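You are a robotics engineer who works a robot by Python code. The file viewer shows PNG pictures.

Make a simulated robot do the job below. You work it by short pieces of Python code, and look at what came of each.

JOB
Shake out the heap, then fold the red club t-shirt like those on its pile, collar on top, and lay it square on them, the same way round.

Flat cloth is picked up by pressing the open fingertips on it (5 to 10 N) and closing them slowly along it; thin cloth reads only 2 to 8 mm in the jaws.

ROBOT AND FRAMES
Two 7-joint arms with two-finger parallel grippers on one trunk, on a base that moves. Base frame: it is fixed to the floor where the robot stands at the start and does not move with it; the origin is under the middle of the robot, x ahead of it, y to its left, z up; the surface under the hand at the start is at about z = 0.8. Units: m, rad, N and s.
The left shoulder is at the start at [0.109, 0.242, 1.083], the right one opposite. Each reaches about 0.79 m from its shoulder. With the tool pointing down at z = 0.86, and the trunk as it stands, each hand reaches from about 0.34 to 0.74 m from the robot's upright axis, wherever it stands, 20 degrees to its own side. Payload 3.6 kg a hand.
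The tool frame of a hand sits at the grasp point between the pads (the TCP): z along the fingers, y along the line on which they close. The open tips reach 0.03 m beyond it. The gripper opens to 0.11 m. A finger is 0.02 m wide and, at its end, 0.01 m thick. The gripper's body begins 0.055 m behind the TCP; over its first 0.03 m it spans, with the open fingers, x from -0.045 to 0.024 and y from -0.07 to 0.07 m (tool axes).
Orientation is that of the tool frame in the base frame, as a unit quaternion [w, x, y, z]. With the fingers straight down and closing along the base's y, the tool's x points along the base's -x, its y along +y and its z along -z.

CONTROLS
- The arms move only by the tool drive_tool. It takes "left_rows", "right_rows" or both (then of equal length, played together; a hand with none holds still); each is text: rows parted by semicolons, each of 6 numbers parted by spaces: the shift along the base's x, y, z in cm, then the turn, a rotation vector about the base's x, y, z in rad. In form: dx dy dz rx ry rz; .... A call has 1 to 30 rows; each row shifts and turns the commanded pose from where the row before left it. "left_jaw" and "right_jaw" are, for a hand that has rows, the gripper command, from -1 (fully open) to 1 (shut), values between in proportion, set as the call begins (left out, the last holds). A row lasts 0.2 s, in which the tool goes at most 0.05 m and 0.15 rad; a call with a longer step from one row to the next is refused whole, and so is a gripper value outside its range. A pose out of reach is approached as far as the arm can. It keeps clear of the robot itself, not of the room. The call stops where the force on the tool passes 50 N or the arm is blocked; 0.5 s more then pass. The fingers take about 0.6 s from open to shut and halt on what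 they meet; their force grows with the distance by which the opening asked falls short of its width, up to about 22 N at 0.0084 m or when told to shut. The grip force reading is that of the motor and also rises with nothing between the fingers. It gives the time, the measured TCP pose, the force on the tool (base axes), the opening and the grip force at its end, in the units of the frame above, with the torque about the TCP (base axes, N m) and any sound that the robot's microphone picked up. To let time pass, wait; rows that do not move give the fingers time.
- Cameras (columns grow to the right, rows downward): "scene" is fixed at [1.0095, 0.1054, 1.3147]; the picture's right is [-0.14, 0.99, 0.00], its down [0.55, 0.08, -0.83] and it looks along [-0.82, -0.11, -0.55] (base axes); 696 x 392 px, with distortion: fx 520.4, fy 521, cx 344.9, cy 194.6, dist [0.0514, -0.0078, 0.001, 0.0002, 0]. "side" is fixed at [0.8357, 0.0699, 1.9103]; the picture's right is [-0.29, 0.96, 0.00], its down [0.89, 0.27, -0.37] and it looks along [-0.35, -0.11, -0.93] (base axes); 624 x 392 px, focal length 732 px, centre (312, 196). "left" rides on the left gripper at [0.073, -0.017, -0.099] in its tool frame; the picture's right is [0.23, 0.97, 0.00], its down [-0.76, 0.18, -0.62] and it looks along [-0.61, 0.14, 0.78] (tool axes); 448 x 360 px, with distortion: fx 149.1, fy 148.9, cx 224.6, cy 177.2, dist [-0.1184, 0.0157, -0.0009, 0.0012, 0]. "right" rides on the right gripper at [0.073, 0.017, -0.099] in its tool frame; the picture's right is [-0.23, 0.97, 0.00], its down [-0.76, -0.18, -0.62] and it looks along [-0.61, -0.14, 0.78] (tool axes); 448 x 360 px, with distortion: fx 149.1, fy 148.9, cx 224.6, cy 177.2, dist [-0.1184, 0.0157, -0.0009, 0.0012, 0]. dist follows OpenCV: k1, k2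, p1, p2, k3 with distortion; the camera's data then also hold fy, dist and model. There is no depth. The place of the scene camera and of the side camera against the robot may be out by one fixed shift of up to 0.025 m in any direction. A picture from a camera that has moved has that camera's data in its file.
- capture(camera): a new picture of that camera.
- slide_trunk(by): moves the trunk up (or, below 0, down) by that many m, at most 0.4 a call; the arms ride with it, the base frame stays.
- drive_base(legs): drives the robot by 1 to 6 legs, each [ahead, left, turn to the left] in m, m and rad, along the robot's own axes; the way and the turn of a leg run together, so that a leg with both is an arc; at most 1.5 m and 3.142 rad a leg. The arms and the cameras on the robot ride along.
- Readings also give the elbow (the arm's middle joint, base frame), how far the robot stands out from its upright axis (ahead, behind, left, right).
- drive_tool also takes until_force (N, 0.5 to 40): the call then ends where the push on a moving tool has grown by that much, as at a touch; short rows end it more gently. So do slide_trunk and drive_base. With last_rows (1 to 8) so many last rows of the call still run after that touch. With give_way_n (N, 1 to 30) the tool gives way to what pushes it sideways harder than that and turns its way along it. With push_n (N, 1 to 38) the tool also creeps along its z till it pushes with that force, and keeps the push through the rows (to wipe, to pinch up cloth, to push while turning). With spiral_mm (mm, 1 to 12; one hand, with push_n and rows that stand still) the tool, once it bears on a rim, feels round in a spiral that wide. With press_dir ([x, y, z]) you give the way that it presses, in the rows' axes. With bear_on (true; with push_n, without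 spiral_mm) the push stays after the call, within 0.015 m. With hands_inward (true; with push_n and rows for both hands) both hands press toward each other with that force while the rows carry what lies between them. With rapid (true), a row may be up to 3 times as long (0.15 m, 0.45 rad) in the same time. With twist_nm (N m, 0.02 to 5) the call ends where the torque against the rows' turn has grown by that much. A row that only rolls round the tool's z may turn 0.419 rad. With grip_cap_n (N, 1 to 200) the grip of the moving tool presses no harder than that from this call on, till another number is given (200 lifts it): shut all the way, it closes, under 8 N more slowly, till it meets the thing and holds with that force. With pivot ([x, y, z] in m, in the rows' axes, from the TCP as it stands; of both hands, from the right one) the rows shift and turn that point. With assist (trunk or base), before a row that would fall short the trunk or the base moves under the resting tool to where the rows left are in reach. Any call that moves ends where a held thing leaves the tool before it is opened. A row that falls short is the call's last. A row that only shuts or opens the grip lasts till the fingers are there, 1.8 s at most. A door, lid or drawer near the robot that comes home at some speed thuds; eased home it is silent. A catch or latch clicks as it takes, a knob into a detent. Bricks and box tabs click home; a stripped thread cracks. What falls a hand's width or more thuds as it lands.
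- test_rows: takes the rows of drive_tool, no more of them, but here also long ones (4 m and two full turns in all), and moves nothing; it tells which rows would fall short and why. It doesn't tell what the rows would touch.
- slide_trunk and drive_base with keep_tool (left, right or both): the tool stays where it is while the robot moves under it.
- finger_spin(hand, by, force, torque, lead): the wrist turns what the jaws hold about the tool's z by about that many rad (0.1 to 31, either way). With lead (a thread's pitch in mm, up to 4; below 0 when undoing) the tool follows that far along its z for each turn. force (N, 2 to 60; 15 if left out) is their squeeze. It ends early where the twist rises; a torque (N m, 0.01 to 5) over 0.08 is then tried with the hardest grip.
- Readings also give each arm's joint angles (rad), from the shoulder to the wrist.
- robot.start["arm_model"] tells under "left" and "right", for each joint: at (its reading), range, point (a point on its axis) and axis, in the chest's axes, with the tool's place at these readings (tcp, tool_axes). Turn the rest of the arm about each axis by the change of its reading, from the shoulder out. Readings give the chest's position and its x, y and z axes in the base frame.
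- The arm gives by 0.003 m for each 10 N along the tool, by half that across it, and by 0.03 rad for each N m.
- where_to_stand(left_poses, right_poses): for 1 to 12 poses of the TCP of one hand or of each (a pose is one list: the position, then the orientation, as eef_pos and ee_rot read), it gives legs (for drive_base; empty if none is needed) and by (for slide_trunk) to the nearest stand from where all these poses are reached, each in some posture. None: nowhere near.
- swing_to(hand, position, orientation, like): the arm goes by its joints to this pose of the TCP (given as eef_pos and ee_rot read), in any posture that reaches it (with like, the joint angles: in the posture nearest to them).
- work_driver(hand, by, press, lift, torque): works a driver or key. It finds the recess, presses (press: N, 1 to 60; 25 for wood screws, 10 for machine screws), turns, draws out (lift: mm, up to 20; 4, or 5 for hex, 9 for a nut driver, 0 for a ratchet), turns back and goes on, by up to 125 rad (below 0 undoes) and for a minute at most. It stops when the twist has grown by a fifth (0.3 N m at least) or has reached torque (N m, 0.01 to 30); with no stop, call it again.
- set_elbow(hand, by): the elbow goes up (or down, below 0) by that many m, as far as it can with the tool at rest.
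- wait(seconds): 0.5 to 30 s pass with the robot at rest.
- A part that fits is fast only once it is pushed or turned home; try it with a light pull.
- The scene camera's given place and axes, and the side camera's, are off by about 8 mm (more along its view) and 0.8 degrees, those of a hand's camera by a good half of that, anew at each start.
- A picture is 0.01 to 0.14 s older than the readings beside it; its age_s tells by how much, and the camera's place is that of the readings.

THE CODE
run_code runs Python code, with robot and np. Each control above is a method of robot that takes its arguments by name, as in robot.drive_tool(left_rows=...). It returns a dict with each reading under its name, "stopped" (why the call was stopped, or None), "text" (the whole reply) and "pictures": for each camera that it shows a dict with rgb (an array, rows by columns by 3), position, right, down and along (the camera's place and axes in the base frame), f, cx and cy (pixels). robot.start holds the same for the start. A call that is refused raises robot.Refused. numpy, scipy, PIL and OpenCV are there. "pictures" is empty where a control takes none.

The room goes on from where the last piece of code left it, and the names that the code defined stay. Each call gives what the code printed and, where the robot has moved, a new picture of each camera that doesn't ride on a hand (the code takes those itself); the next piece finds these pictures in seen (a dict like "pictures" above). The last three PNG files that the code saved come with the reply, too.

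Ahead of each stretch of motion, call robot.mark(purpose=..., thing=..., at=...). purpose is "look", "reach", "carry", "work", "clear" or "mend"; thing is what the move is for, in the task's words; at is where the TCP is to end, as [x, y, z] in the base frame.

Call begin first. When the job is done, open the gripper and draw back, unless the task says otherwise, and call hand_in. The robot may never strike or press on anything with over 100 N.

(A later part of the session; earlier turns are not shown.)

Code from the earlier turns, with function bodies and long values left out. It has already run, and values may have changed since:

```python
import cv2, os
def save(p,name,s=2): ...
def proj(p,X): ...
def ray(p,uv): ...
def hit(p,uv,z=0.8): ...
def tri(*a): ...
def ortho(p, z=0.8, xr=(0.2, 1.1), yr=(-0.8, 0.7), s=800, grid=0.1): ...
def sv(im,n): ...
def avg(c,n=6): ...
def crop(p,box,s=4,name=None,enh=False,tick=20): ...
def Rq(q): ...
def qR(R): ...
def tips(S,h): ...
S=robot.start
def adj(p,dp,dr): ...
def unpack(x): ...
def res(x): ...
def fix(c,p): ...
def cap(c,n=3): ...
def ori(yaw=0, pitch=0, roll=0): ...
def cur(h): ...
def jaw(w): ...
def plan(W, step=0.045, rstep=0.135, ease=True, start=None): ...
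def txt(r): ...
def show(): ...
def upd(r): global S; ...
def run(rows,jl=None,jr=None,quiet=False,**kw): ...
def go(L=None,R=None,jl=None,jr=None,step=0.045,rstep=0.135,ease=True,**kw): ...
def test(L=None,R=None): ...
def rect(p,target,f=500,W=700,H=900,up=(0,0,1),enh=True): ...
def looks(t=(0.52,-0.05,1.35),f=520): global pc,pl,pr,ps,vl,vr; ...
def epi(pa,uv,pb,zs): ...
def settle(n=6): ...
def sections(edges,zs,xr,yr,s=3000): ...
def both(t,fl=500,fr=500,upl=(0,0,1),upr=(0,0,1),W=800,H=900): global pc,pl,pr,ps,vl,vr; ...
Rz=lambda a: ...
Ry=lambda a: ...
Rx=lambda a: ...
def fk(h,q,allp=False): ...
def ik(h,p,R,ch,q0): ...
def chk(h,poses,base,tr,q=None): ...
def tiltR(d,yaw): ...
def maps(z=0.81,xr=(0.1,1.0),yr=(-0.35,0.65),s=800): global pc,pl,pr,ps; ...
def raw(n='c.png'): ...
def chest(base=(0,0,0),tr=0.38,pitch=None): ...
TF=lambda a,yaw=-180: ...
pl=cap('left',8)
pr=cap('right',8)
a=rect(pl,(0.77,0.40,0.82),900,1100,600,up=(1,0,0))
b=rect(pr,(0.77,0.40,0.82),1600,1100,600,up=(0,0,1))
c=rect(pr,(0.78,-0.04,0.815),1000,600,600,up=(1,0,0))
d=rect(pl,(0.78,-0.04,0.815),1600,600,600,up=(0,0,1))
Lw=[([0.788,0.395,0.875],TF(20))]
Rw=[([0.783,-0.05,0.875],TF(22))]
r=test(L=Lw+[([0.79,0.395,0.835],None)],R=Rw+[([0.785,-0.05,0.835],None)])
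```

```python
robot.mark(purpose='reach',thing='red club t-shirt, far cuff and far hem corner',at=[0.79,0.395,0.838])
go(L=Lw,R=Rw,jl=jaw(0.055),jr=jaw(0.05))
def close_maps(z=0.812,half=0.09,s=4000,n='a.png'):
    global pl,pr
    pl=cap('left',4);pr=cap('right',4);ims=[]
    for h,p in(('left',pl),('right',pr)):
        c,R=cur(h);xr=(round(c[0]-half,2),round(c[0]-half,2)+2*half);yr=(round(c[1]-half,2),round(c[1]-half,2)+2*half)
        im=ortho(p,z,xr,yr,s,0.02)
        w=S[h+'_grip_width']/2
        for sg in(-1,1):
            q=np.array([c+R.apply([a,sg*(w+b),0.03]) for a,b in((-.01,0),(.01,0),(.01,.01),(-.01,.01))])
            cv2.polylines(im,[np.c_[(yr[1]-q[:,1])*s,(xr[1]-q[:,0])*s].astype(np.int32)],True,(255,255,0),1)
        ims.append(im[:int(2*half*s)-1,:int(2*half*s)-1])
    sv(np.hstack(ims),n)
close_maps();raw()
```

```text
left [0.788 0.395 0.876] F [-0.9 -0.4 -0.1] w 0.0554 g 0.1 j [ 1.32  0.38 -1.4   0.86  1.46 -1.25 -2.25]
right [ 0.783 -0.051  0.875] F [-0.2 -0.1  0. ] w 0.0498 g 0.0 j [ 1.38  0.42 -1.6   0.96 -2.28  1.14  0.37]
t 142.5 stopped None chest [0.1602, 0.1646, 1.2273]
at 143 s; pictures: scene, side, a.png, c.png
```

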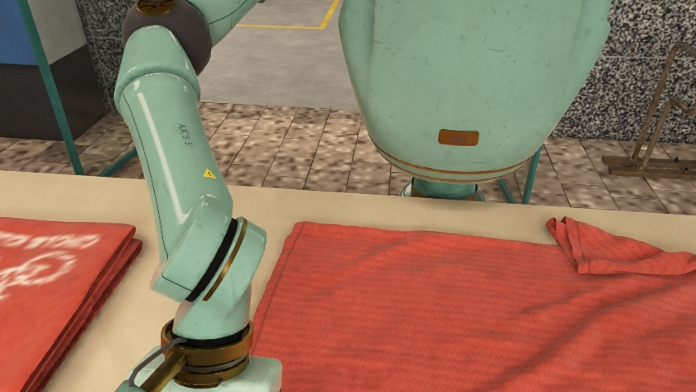

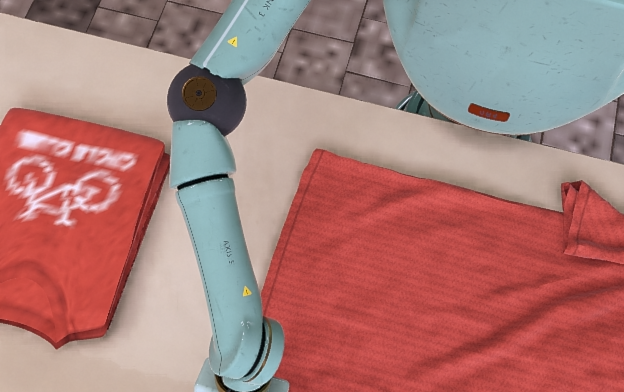

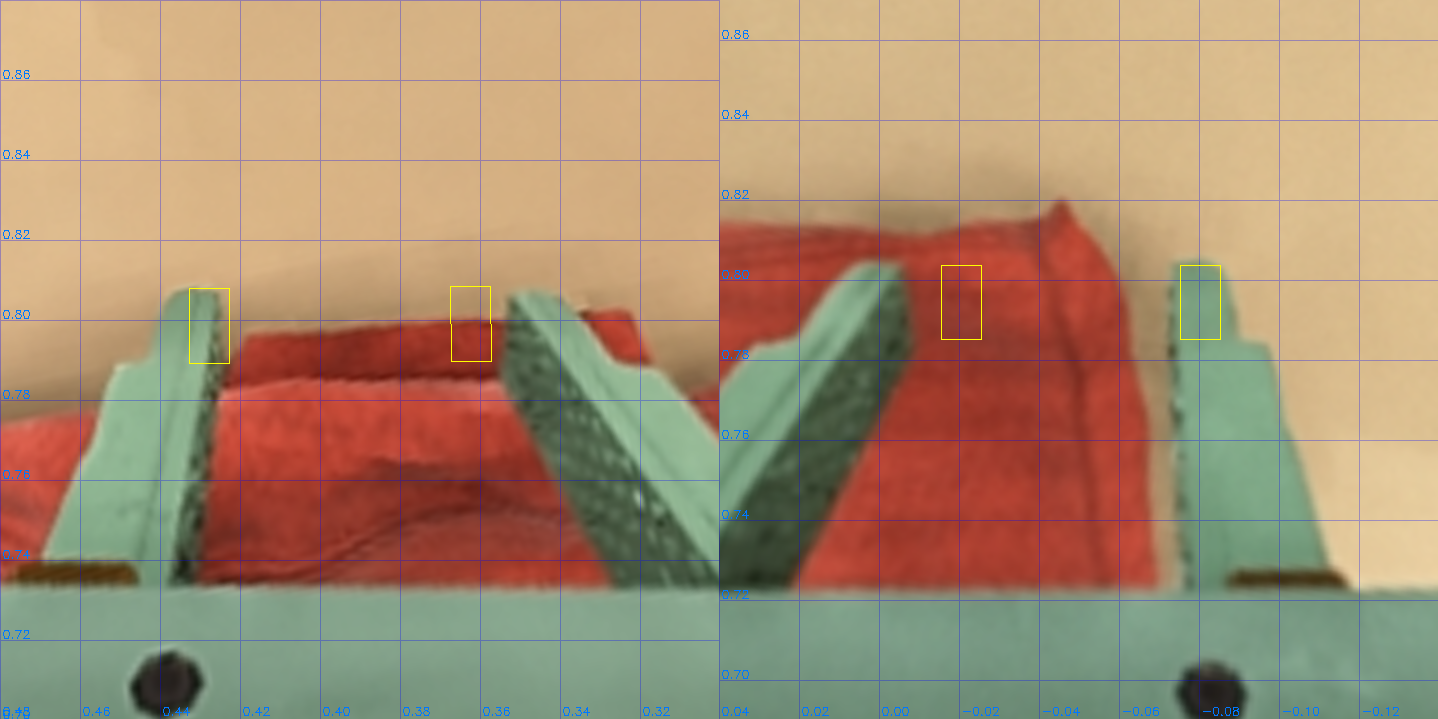

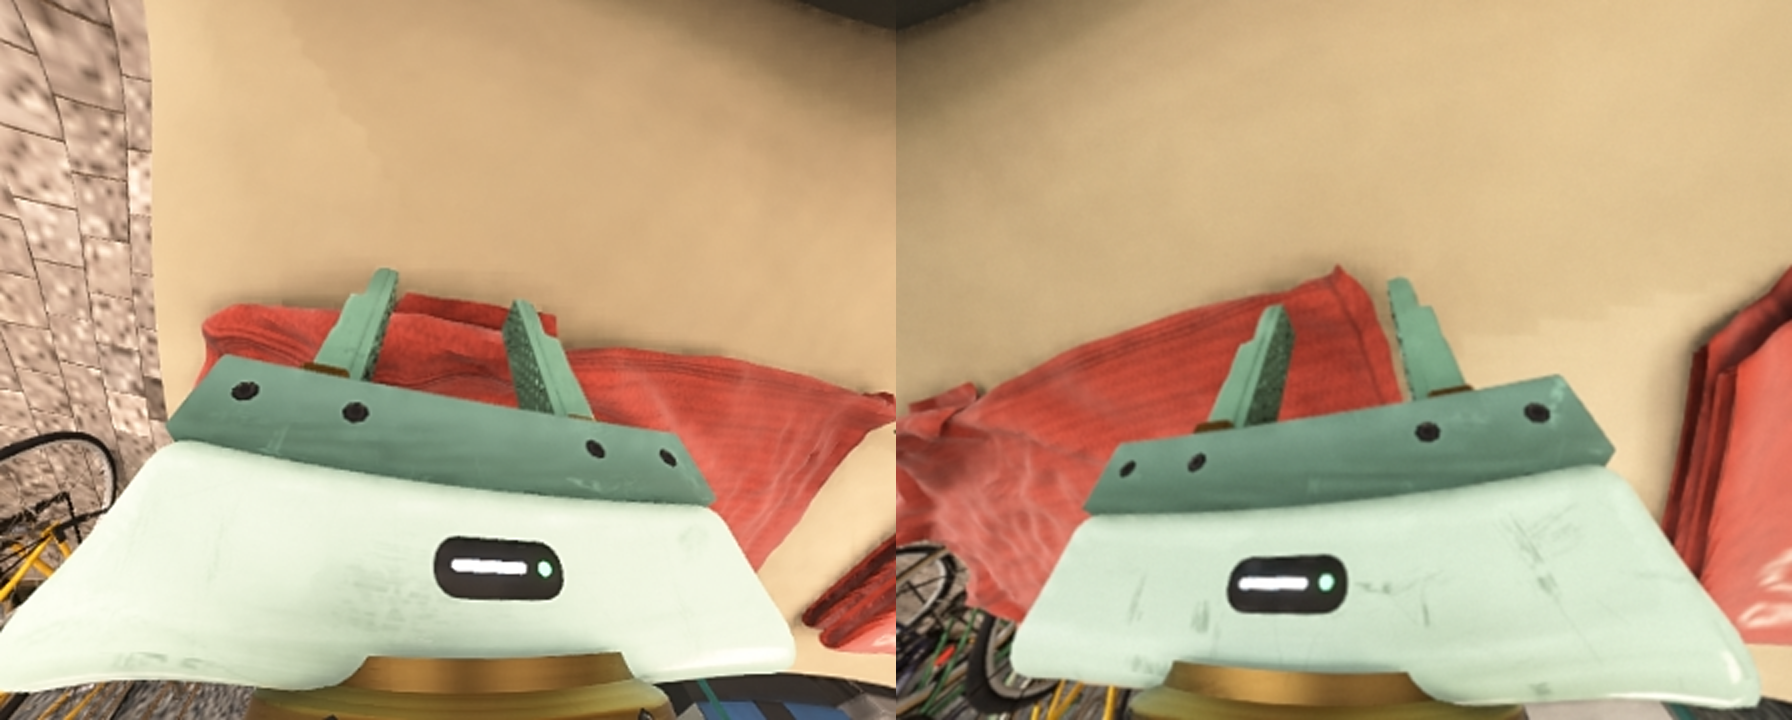

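```python
robot.mark(purpose='reach',thing='red club t-shirt, far cuff and far hem corner',at=[0.781,0.39,0.838])
Lw=[([0.791,0.39,0.853],None),([0.780,0.39,0.848],None)];Rw=[([0.784,-0.042,0.858],None),([0.784,-0.04,0.848],None)]
go(L=Lw,R=Rw,jl=jaw(0.045),step=0.015)
rows=np.array([[0,0,-0.3,0,0,0]]*6)
run({'left':rows,'right':rows},until_force=4)
close_maps();raw()
```

```text
left [0.78  0.39  0.848] F [-0.6 -0.8  0.2] w 0.0453 g 0.2 j [ 1.27  0.37 -1.41  0.84  1.41 -1.19 -2.25]
right [ 0.784 -0.04   0.848] F [0.  0.1 0.1] w 0.0498 g 0.2 j [ 1.33  0.35 -1.59  0.86 -2.27  1.09  0.37]
t 143.8 stopped None chest [0.1601, 0.1647, 1.2273]
left [0.78  0.39  0.837] F [-0.8 -0.6  0.1] w 0.0453 g 0.1 j [ 1.25  0.34 -1.41  0.8   1.4  -1.16 -2.28]
right [ 0.785 -0.039  0.837] F [ 0.2 -0.2  1.9] w 0.0498 g 0.0 j [ 1.31  0.33 -1.58  0.81 -2.27  1.06  0.35]
t 145.5 stopped stopped in row 6 (right hand): the force on the tool changed by as much as was asked; the commanded pose now lies on the row's line, as far along as the tool got chest [0.1599, 0.1646, 1.2273]
at 146 s; pictures: scene, side, a.png, c.png
```

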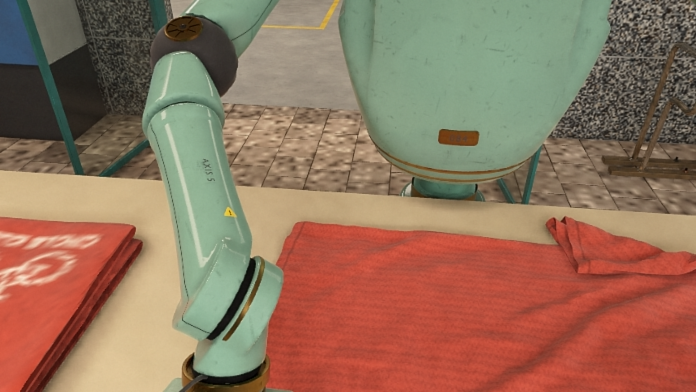

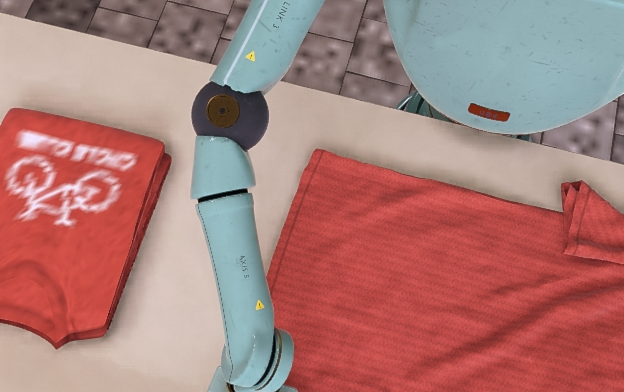

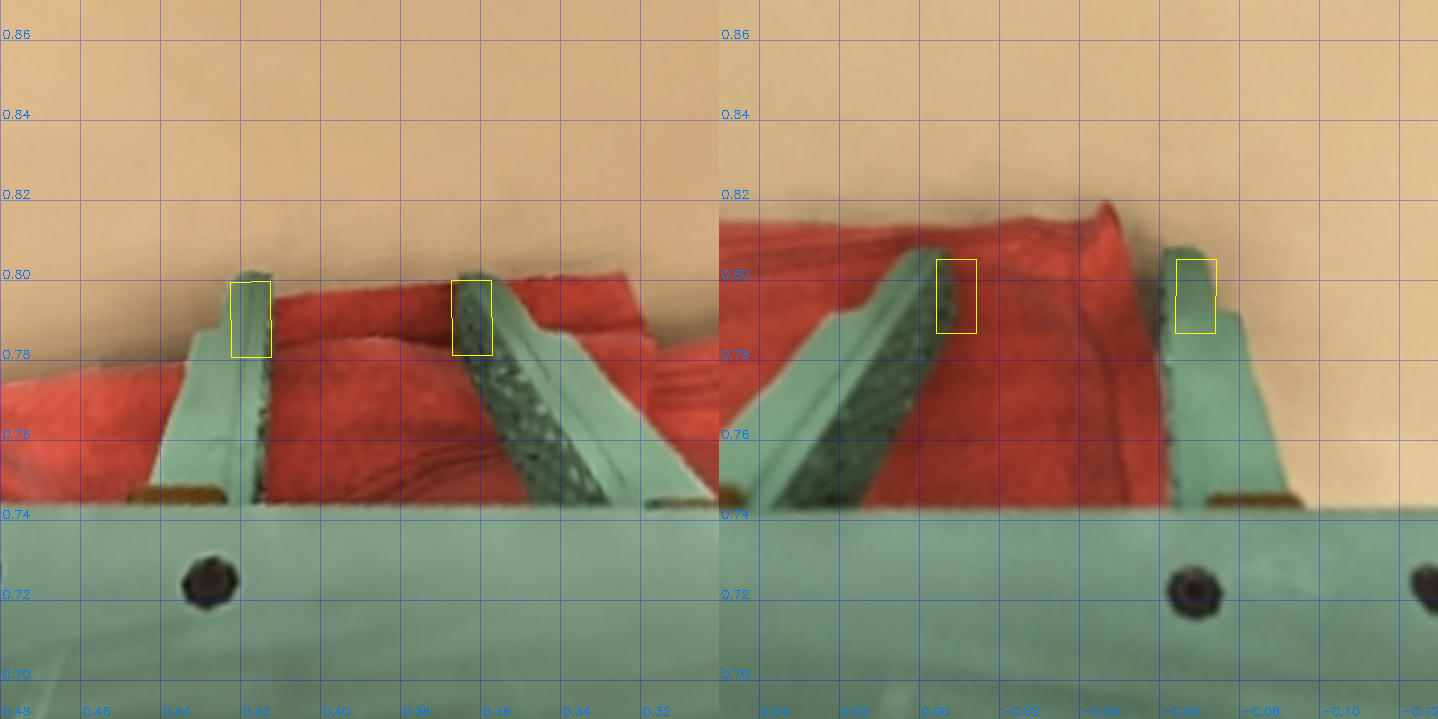

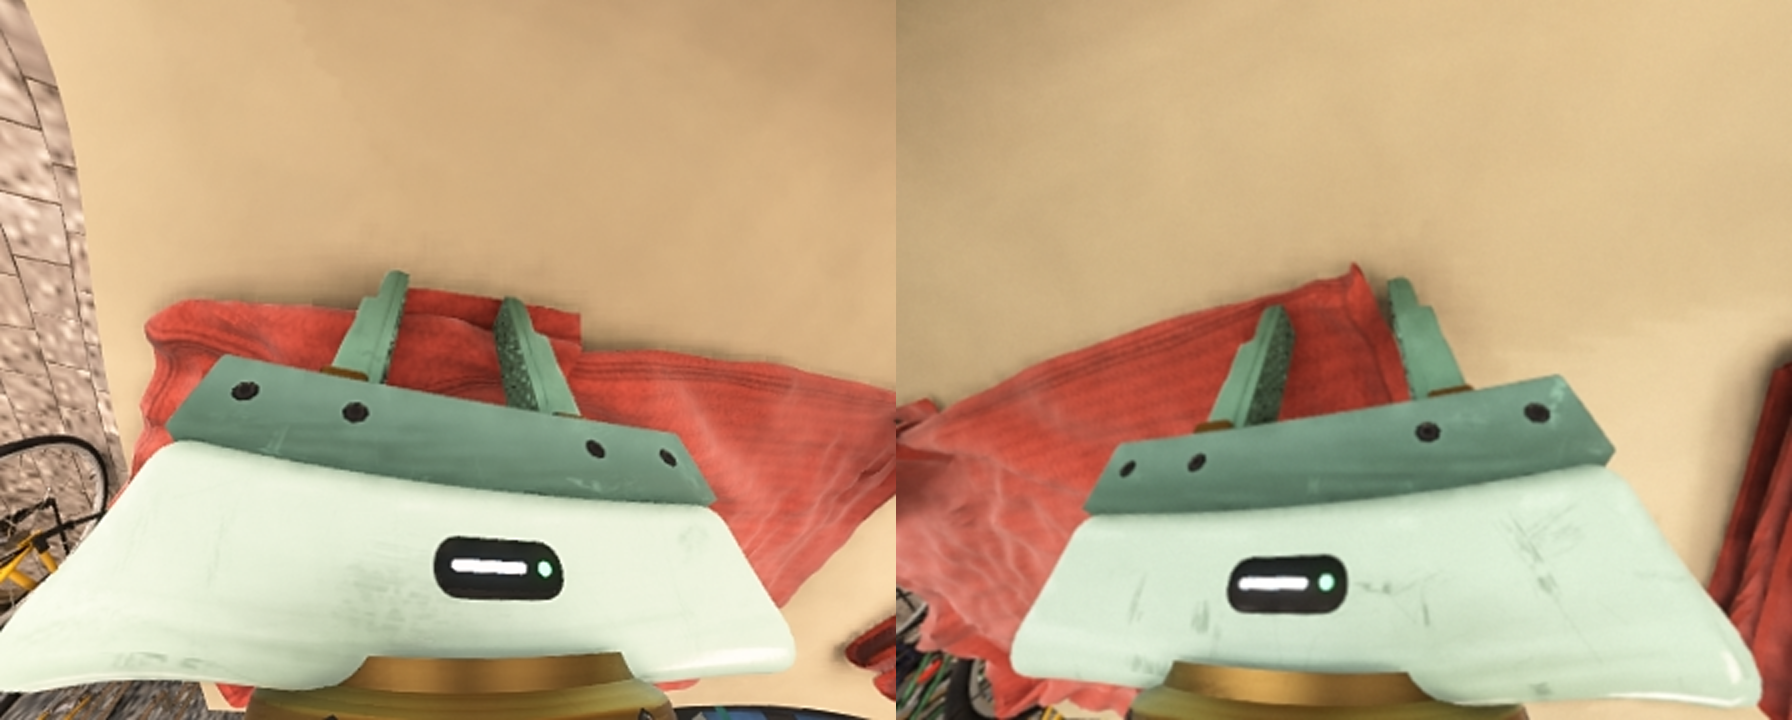

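```python
run({'left':np.zeros((4,6)),'right':np.zeros((4,6))},push_n=6)
run({'left':np.zeros((4,6)),'right':np.zeros((4,6))},jl=1,jr=1,push_n=6)
close_maps();raw()
```

```text
left [0.781 0.389 0.833] F [-1.5  0.2  5.8] w 0.0453 g 0.0 j [ 1.25  0.33 -1.41  0.76  1.4  -1.15 -2.3 ]
right [ 0.785 -0.04   0.837] F [-0.3 -0.3  5.4] w 0.0498 g 0.2 j [ 1.31  0.32 -1.58  0.8  -2.26  1.05  0.35]
t 146.4 stopped None chest [0.159, 0.1647, 1.2275]
left [0.782 0.389 0.833] F [-1.6 -0.9  6. ] w 0.003 g 21.5 j [ 1.25  0.33 -1.4   0.75  1.4  -1.14 -2.32]
right [ 0.785 -0.04   0.837] F [-0.6  1.3  5.3] w 0.0038 g 22.2 j [ 1.31  0.32 -1.58  0.8  -2.26  1.05  0.34]
t 148.8 stopped None chest [0.1591, 0.1647, 1.2274]
at 149 s; pictures: scene, side, a.png, c.png
```

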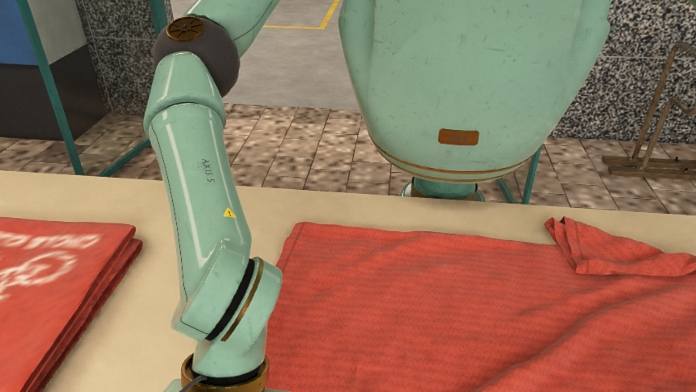

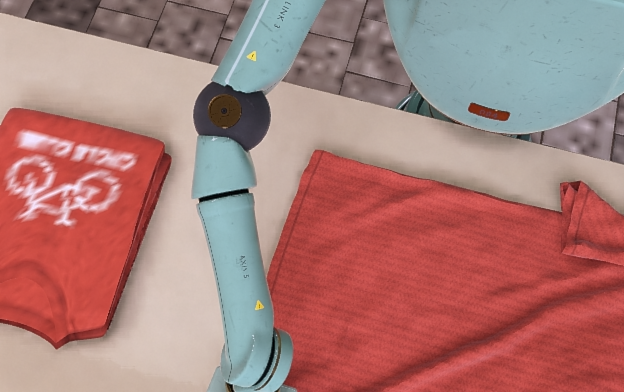

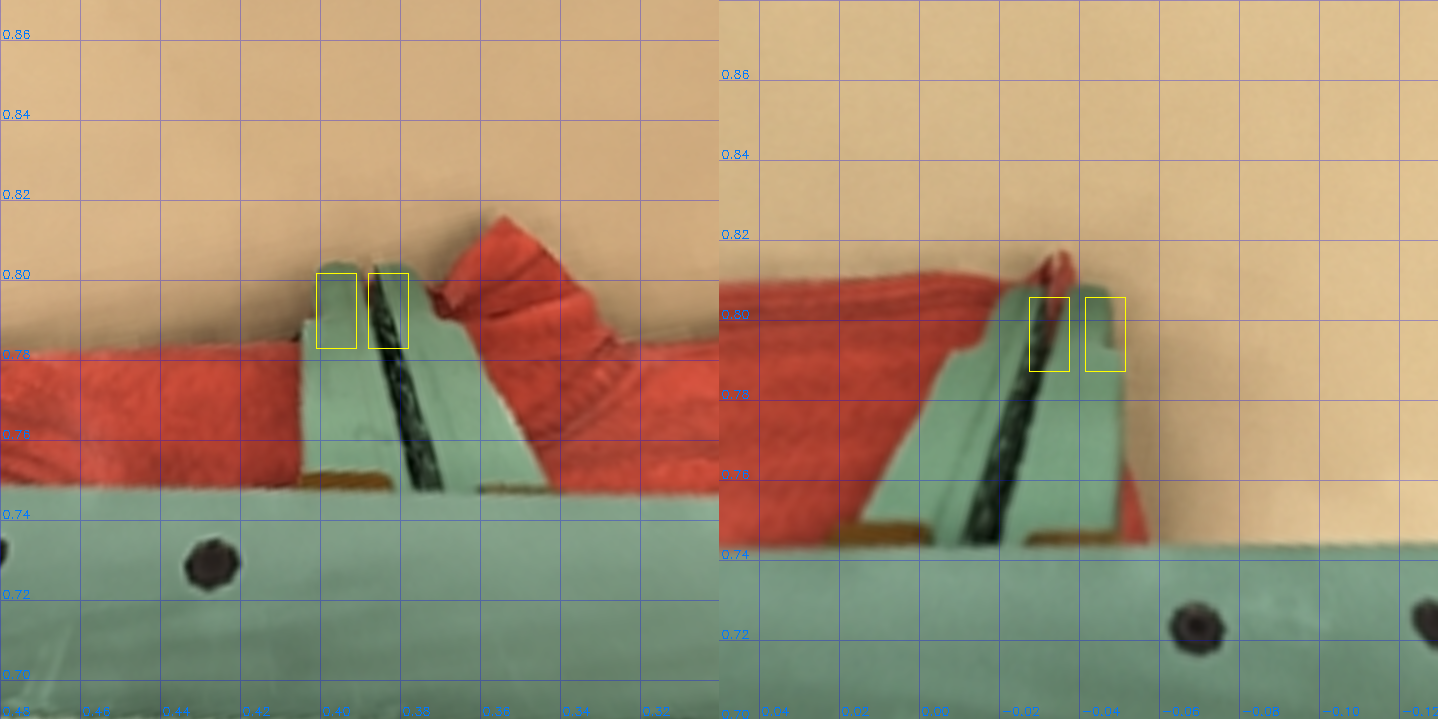

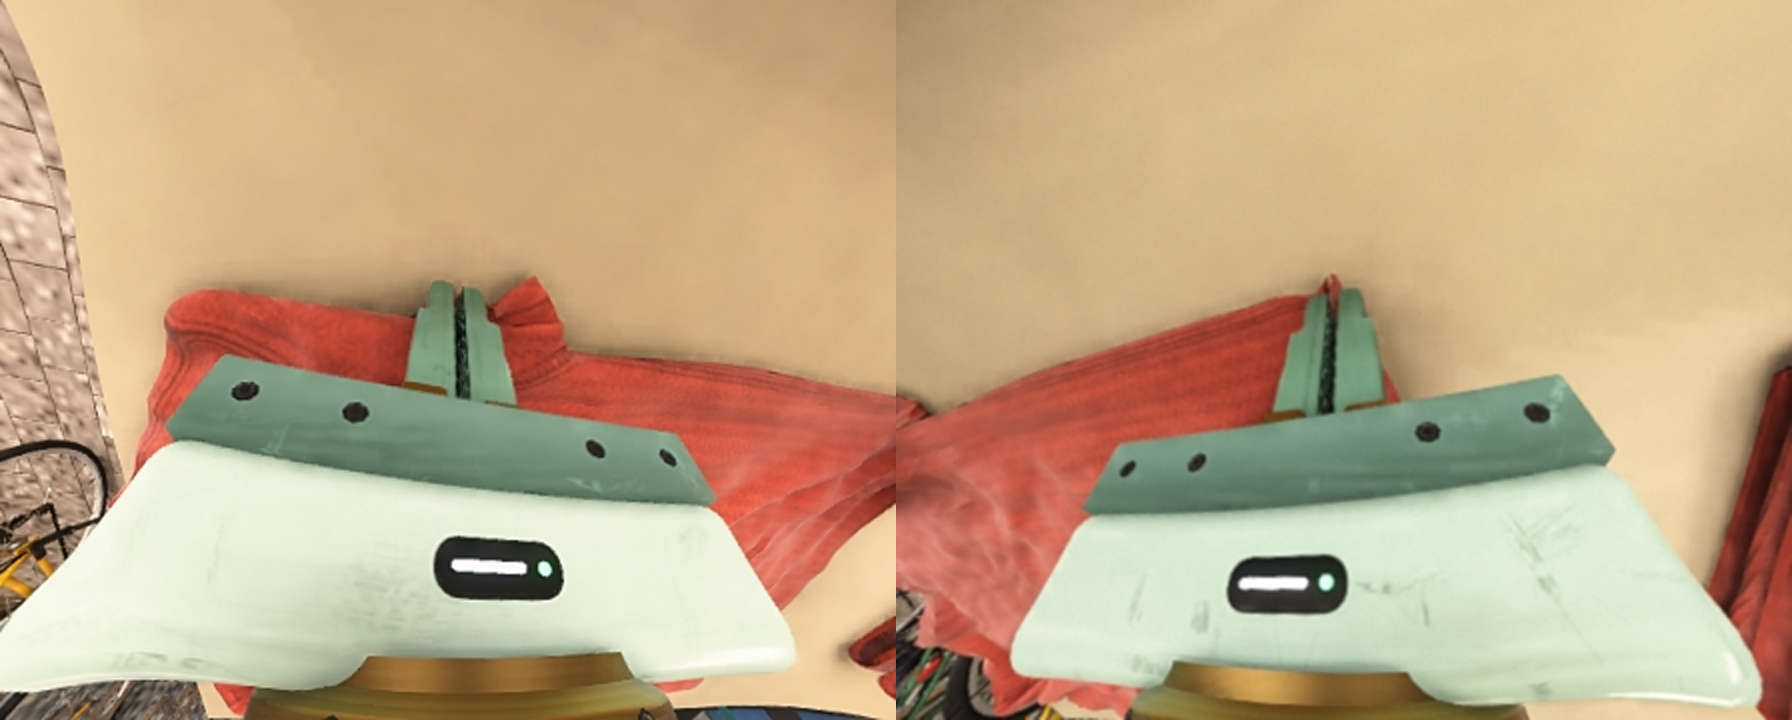

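```python
Lw=[([0.80,0.395,0.852],TF(28)),([0.83,0.41,0.885],TF(36))];Rw=[([0.783,-0.041,0.855],TF(24)),([0.77,-0.043,0.88],TF(28))]
r=test(L=Lw,R=Rw)
if 'every row' in r['text']:
    robot.mark(purpose='work',thing='red club t-shirt: fold the far side in',at=[0.83,0.41,0.885])
    go(L=Lw,R=Rw,step=0.025)
    maps();raw()
    b=rect(pr,(0.77,0.40,0.83),1500,1100,600,up=(0,0,1));a=rect(pl,(0.79,0.40,0.82),600,1100,600,up=(1,0,0));sv(np.vstack([a['rgb'],b['rgb']]),'b.png')
```

```text
every row is in reach
left [0.83  0.41  0.882] F [-2.  -3.8 -0.5] w 0.003 g 21.3 j [ 1.28  0.4  -1.4   0.84  1.18 -0.92 -2.28]
right [ 0.77  -0.043  0.878] F [ 0.2  2.5 -0.1] w 0.0038 g 22.0 j [ 1.37  0.5  -1.62  1.17 -2.44  1.09  0.59]
t 150.0 stopped None chest [0.1601, 0.1648, 1.2272]
at 150 s; pictures: scene, side, a.png, c.png, b.png
```

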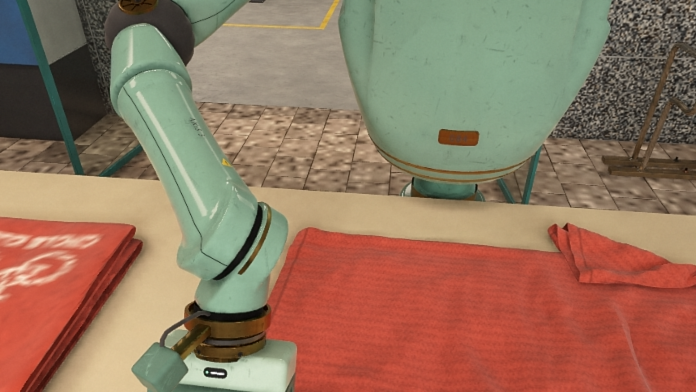

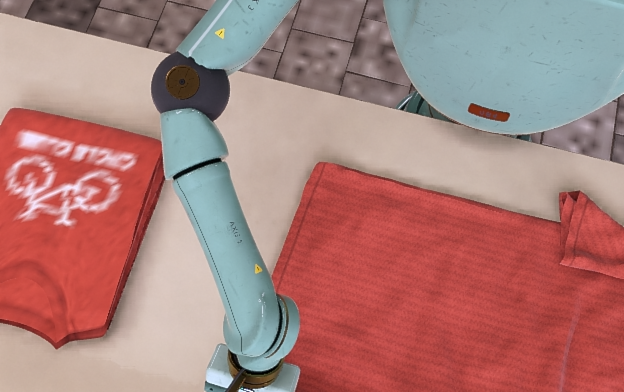

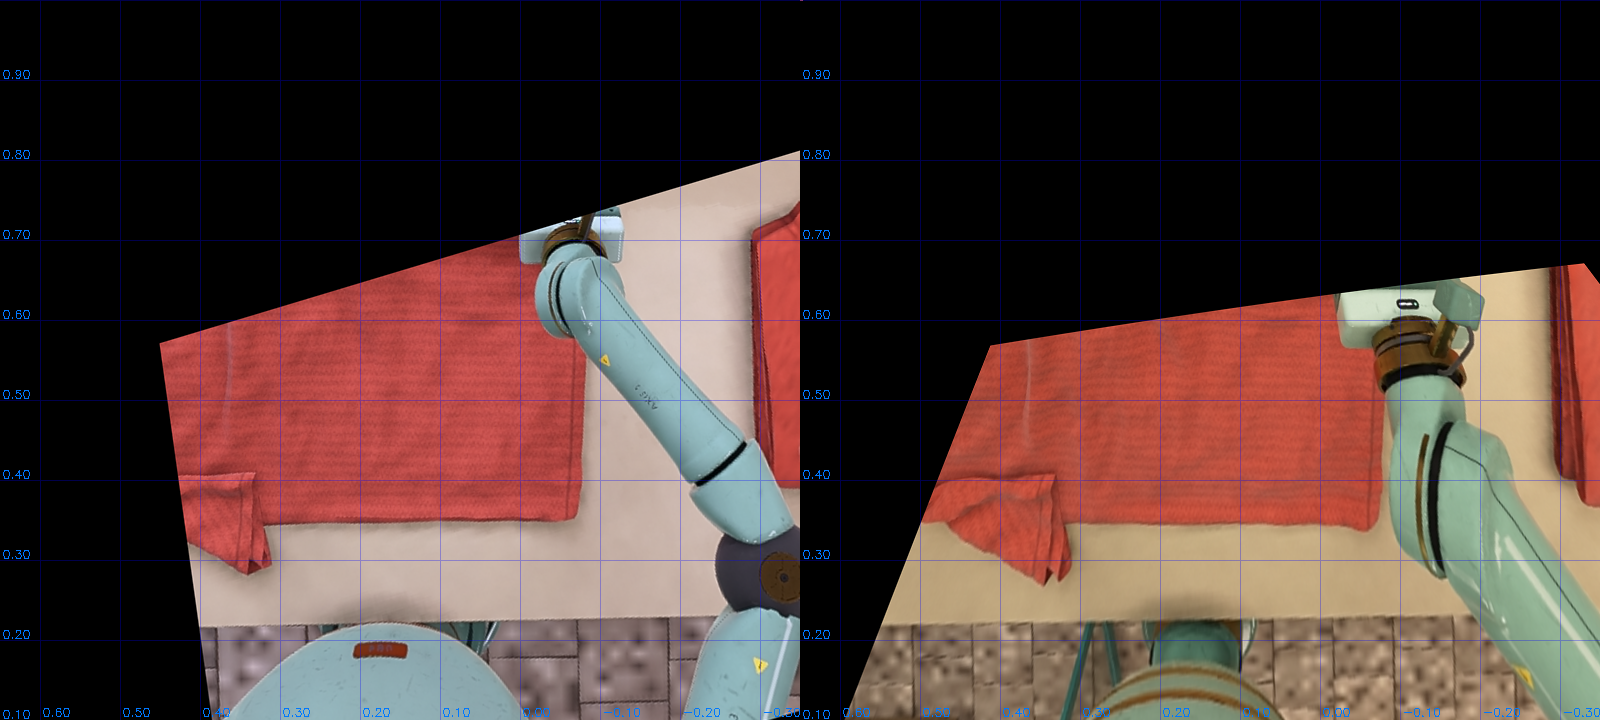

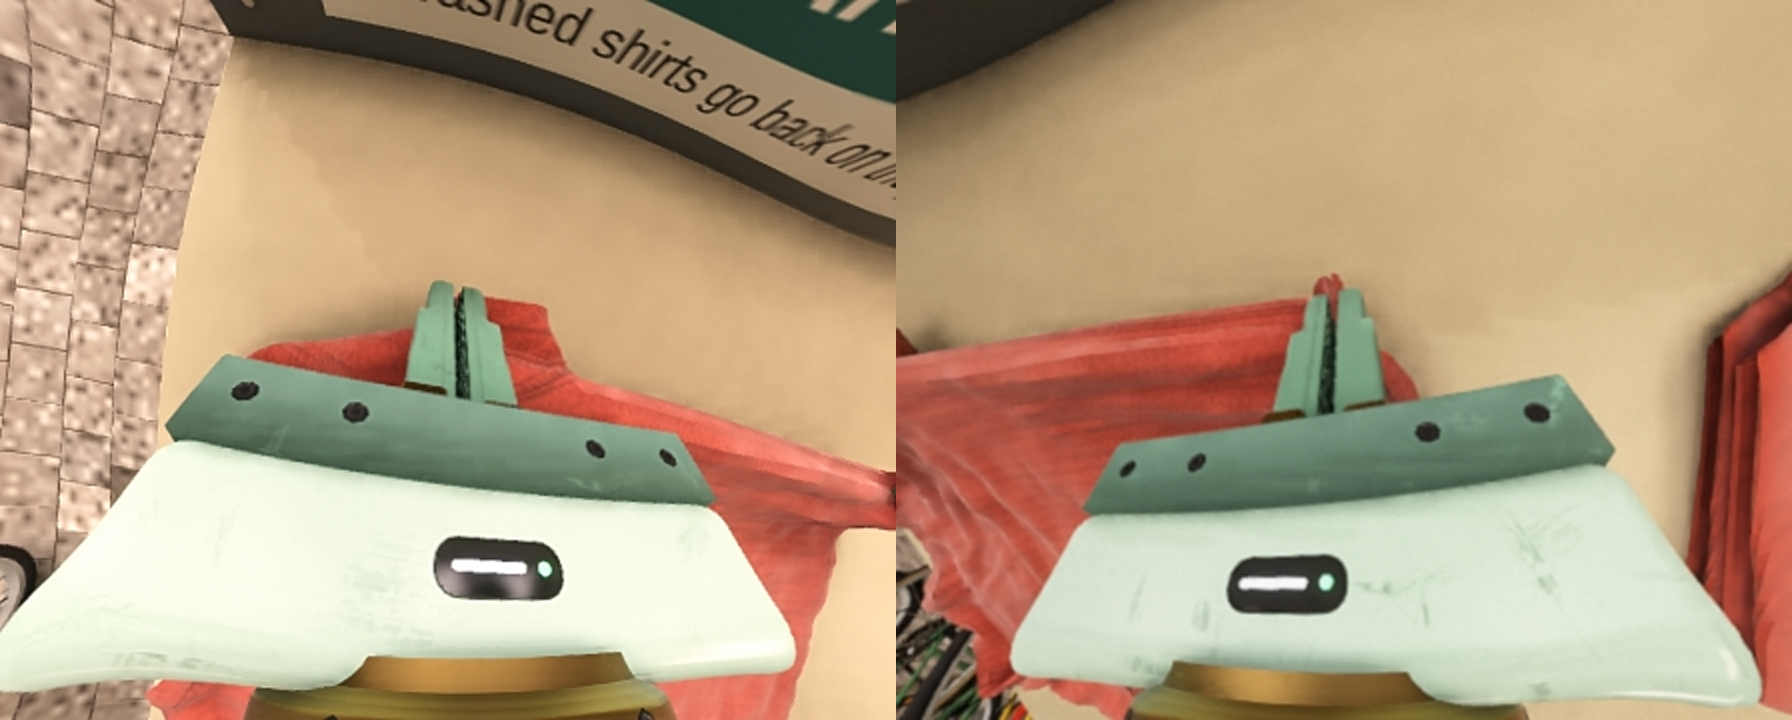

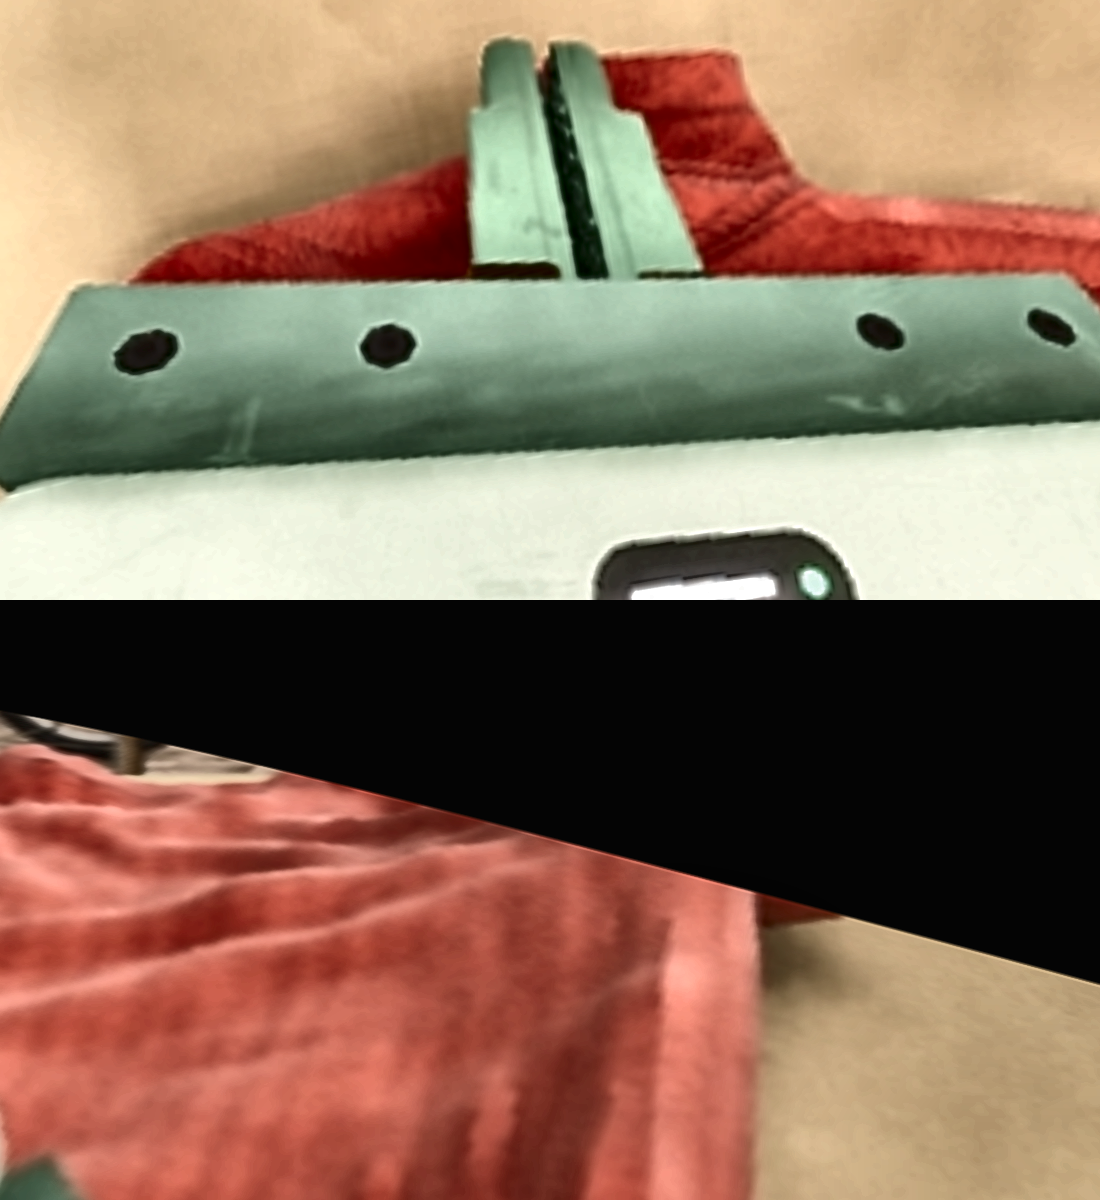

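```python
Lw=[([0.775,0.39,0.945],TF(38)),([0.665,0.385,0.955],TF(44)),([0.565,0.385,0.862],TF(50))]
Rw=[([0.73,-0.042,0.912],TF(34)),([0.675,-0.042,0.905],TF(42)),([0.632,-0.042,0.853],TF(50))]
r=test(L=Lw,R=Rw)
if 'every row' in r['text']:
    robot.mark(purpose='work',thing='red club t-shirt: fold the far side in',at=[0.565,0.385,0.862])
    go(L=Lw,R=Rw,step=0.03)
    maps();raw()
```

```text
right hand would fall short: row 5, 6, 7, 8 (row 5: joint 5 at its end (1 is at the shoulder); short by 0.005 m and 0.017 rad; another posture of the arm reaches the last pose; with assist the robot looks for a place from which the rows are in reach)
at 150 s; pictures: scene, side
```

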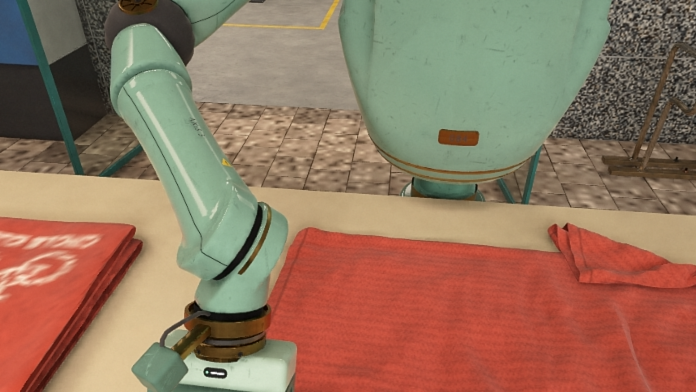

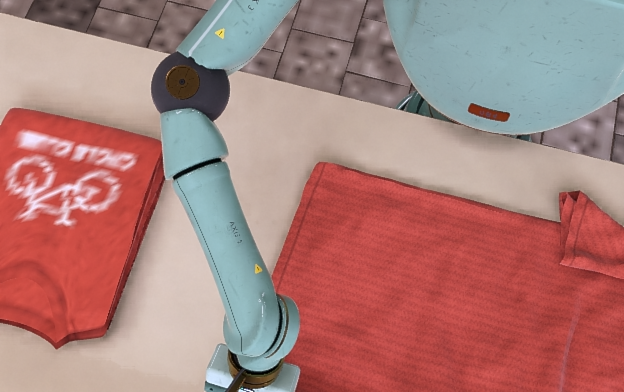

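```python
done=False
for a,ro in ((42,0),(42,-12),(42,12),(35,0),(35,-12),(30,0),(25,0)):
    xo=0.632+0.03*(np.sin(np.radians(50))-np.sin(np.radians(a)))-0.01*(np.cos(np.radians(50))-np.cos(np.radians(a)))
    yo=-0.042-0.03*np.sin(np.radians(ro))
    Rw=[([0.73,-0.042,0.912],Rx(ro/3)*TF(28+(a-28)/3)),([0.678,-0.042,0.907],Rx(ro*2/3)*TF(28+(a-28)*2/3)),([xo,yo,0.856],Rx(ro)*TF(a))]
    print(a,ro,xo);r=test(L=Lw,R=Rw)
    if 'every row' in r['text']:
        robot.mark(purpose='work',thing='red club t-shirt: fold the far side in',at=[0.565,0.385,0.862])
        go(L=Lw,R=Rw,step=0.03)
        maps();raw();break
```

```text
42 0 0.6359109872607122
right hand would fall short: row 7, 8, 9 (row 7: joint 3, 5 at its end (1 is at the shoulder); short by 0.017 m and 0.017 rad; another posture of the arm reaches the last pose; with assist the robot looks for a place from which the rows are in reach)
42 -12 0.6359109872607122
right hand would fall short: row 8, 9 (row 8: joint 3, 5 at its end (1 is at the shoulder); short by 0.022 m and 0.035 rad; another posture of the arm reaches the last pose; with assist the robot looks for a place from which the rows are in reach)
42 12 0.6359109872607122
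right hand would fall short: row 7, 8, 9 (row 7: joint 5 at its end (1 is at the shoulder); short by 0.021 m and 0.035 rad; another posture of the arm reaches the last pose; with assist the robot looks for a place from which the rows are in reach)
35 0 0.6395376845490625
every row is in reach
left [0.565 0.385 0.861] F [-1.5 -1.5  0.1] w 0.003 g 21.9 j [ 0.89  0.94 -1.56  2.13  0.3  -1.42 -1.13]
right [ 0.641 -0.042  0.856] F [0.2 0.4 0.1] w 0.0038 g 22.1 j [ 1.84  0.46 -2.56  1.83 -2.86  0.88  1.86]
t 153.7 stopped None chest [0.1601, 0.1649, 1.2273]
at 154 s; pictures: scene, side, a.png, b.png, c.png
```

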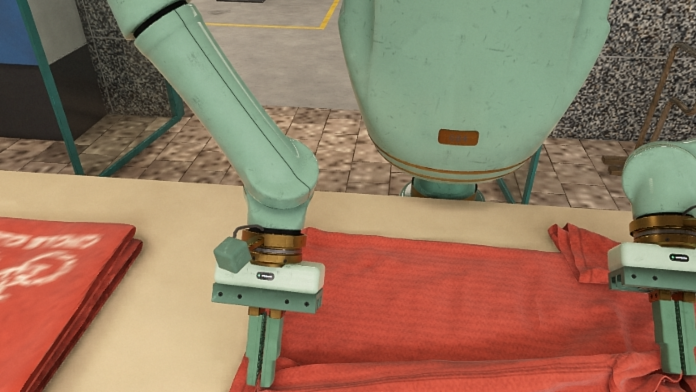

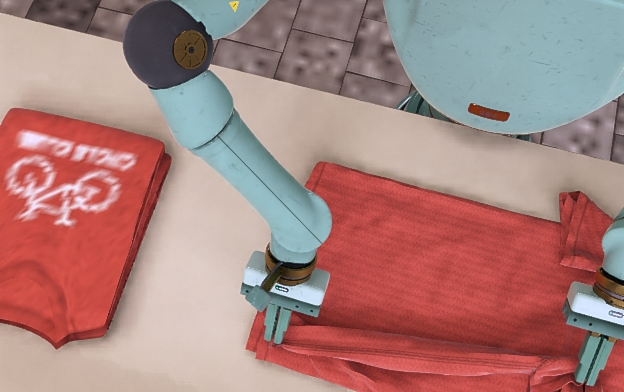

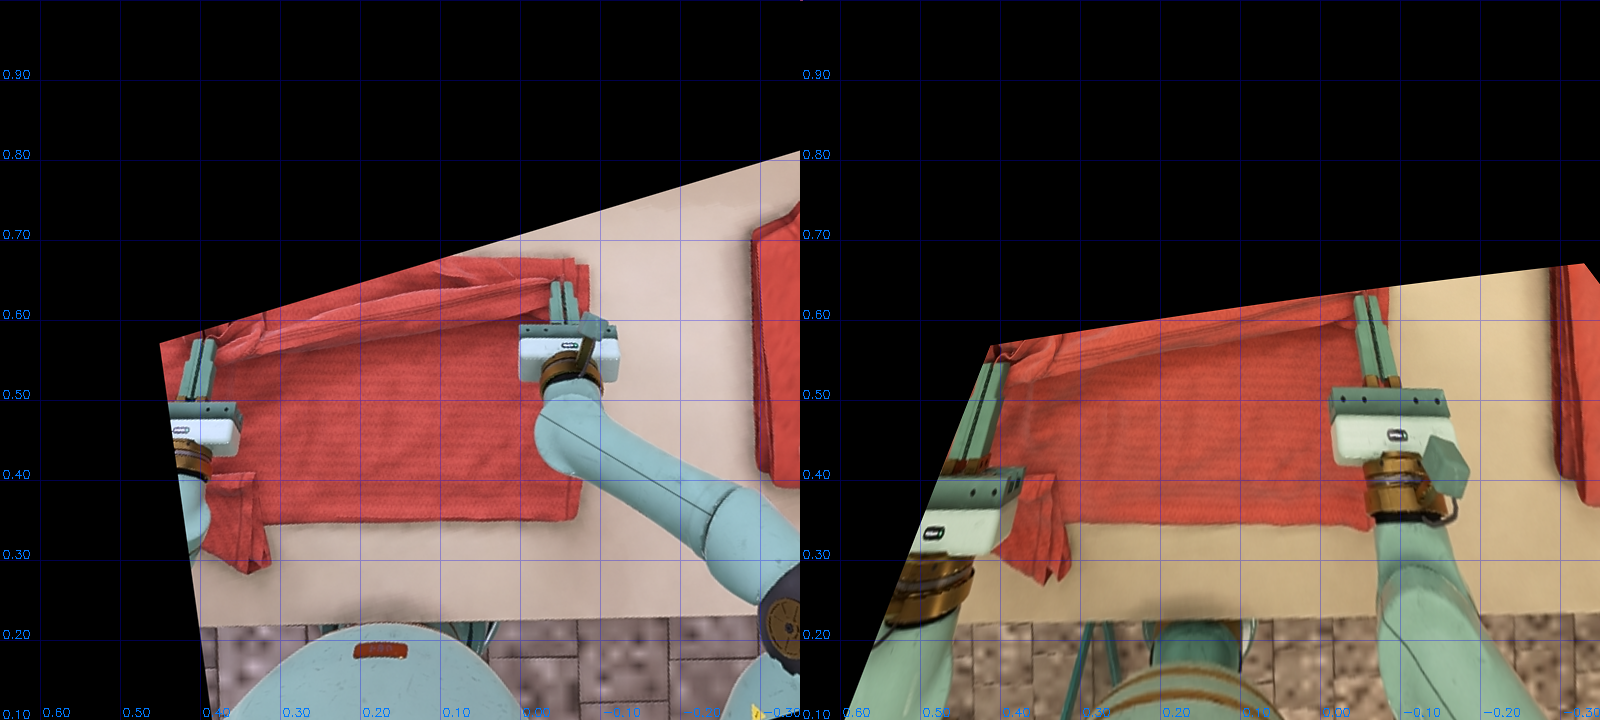

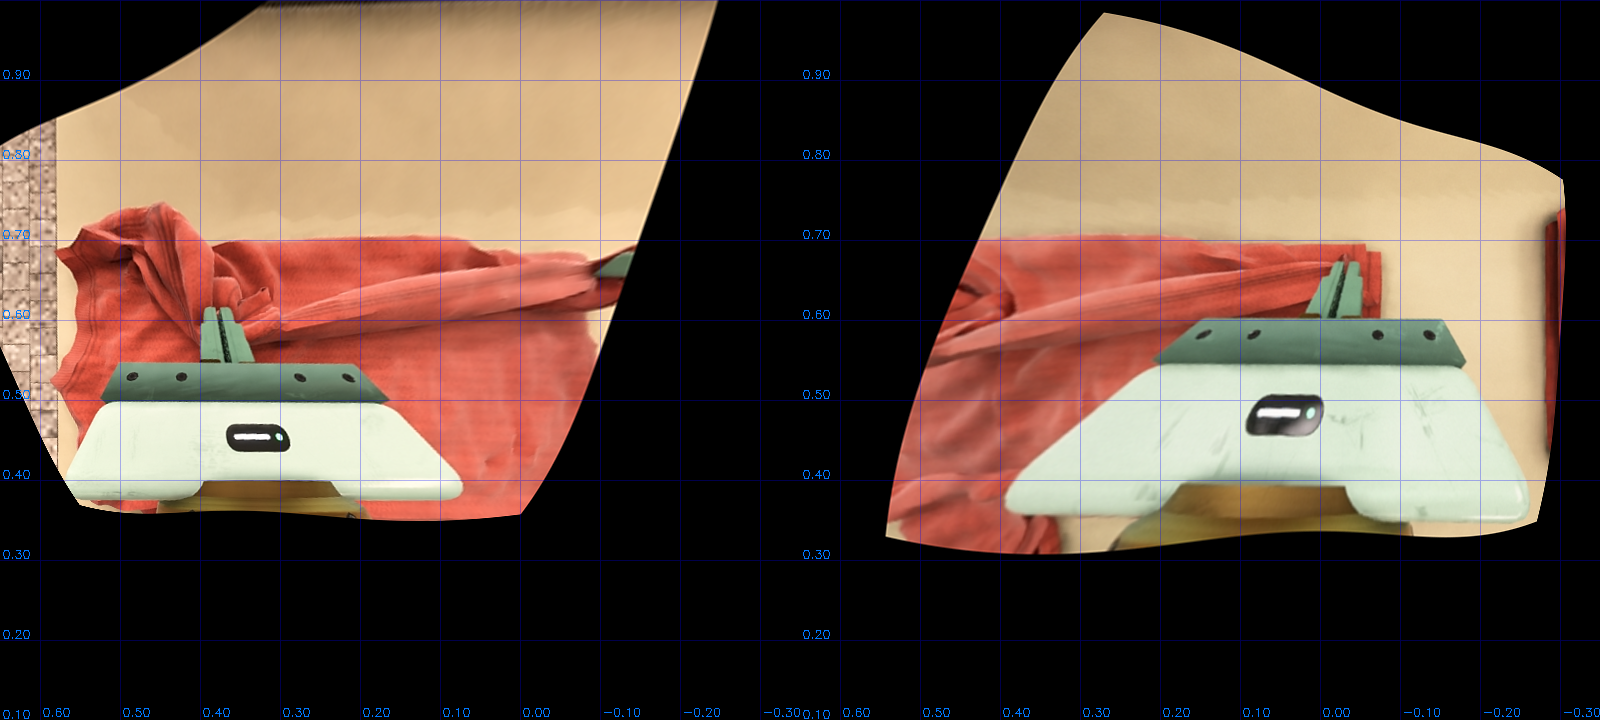

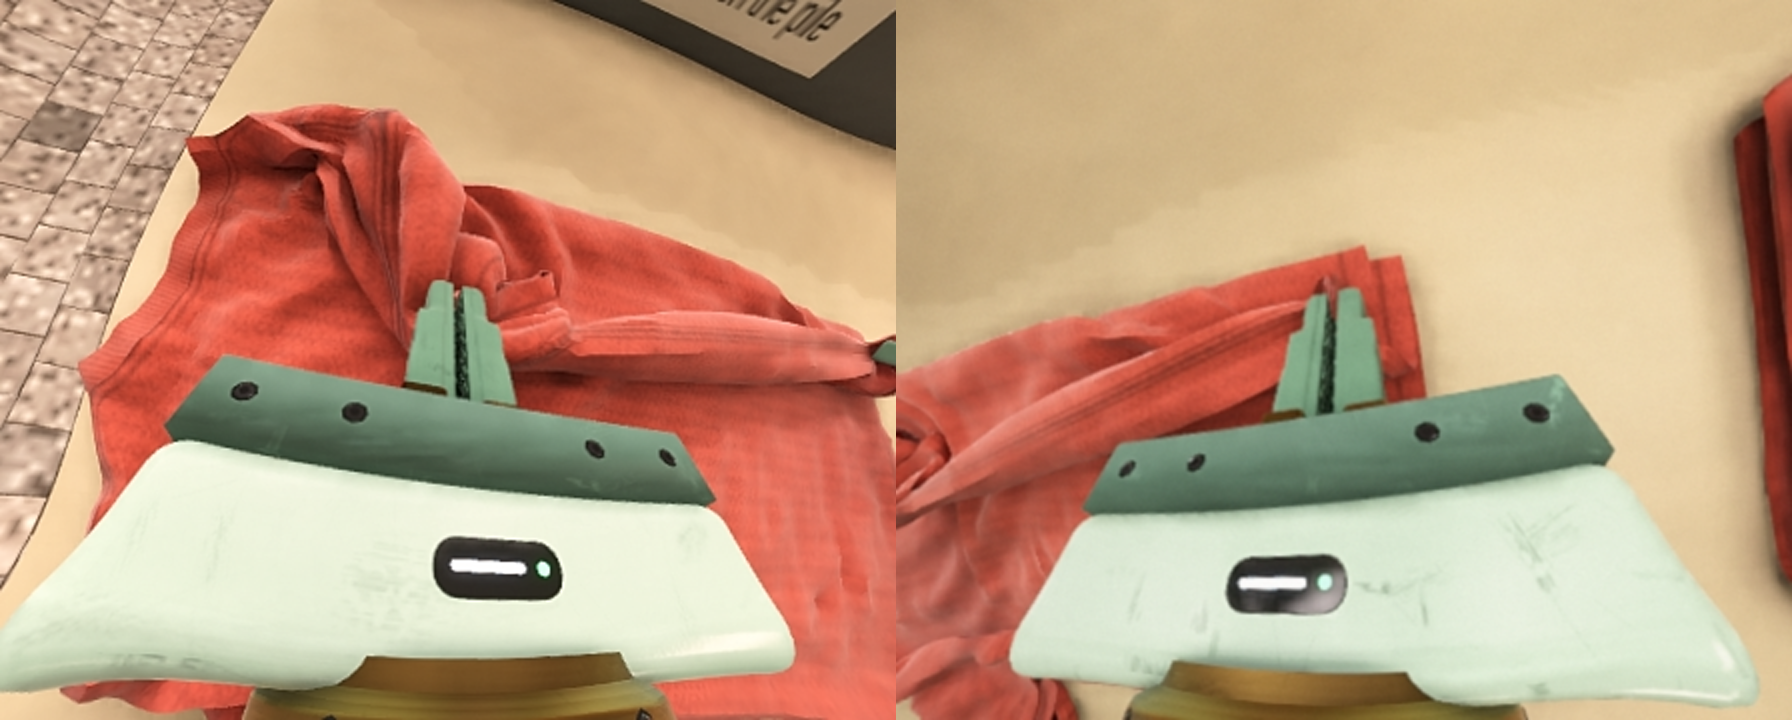

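```python
pl=cap('left',8);pr=cap('right',8);ps=cap('side',6)
a=rect(pl,(0.64,0.42,0.83),700,1200,900,up=(1,0,0));sv(a['rgb'],'a.png');vA=a
b=rect(pr,(0.64,0.35,0.83),1300,1000,600,up=(0,0,1));sv(b['rgb'],'b.png')
crop(ps,(230,290,624,392),4,'c.png',True)
```

```text
at 154 s; pictures: a.png, b.png, c.png
```

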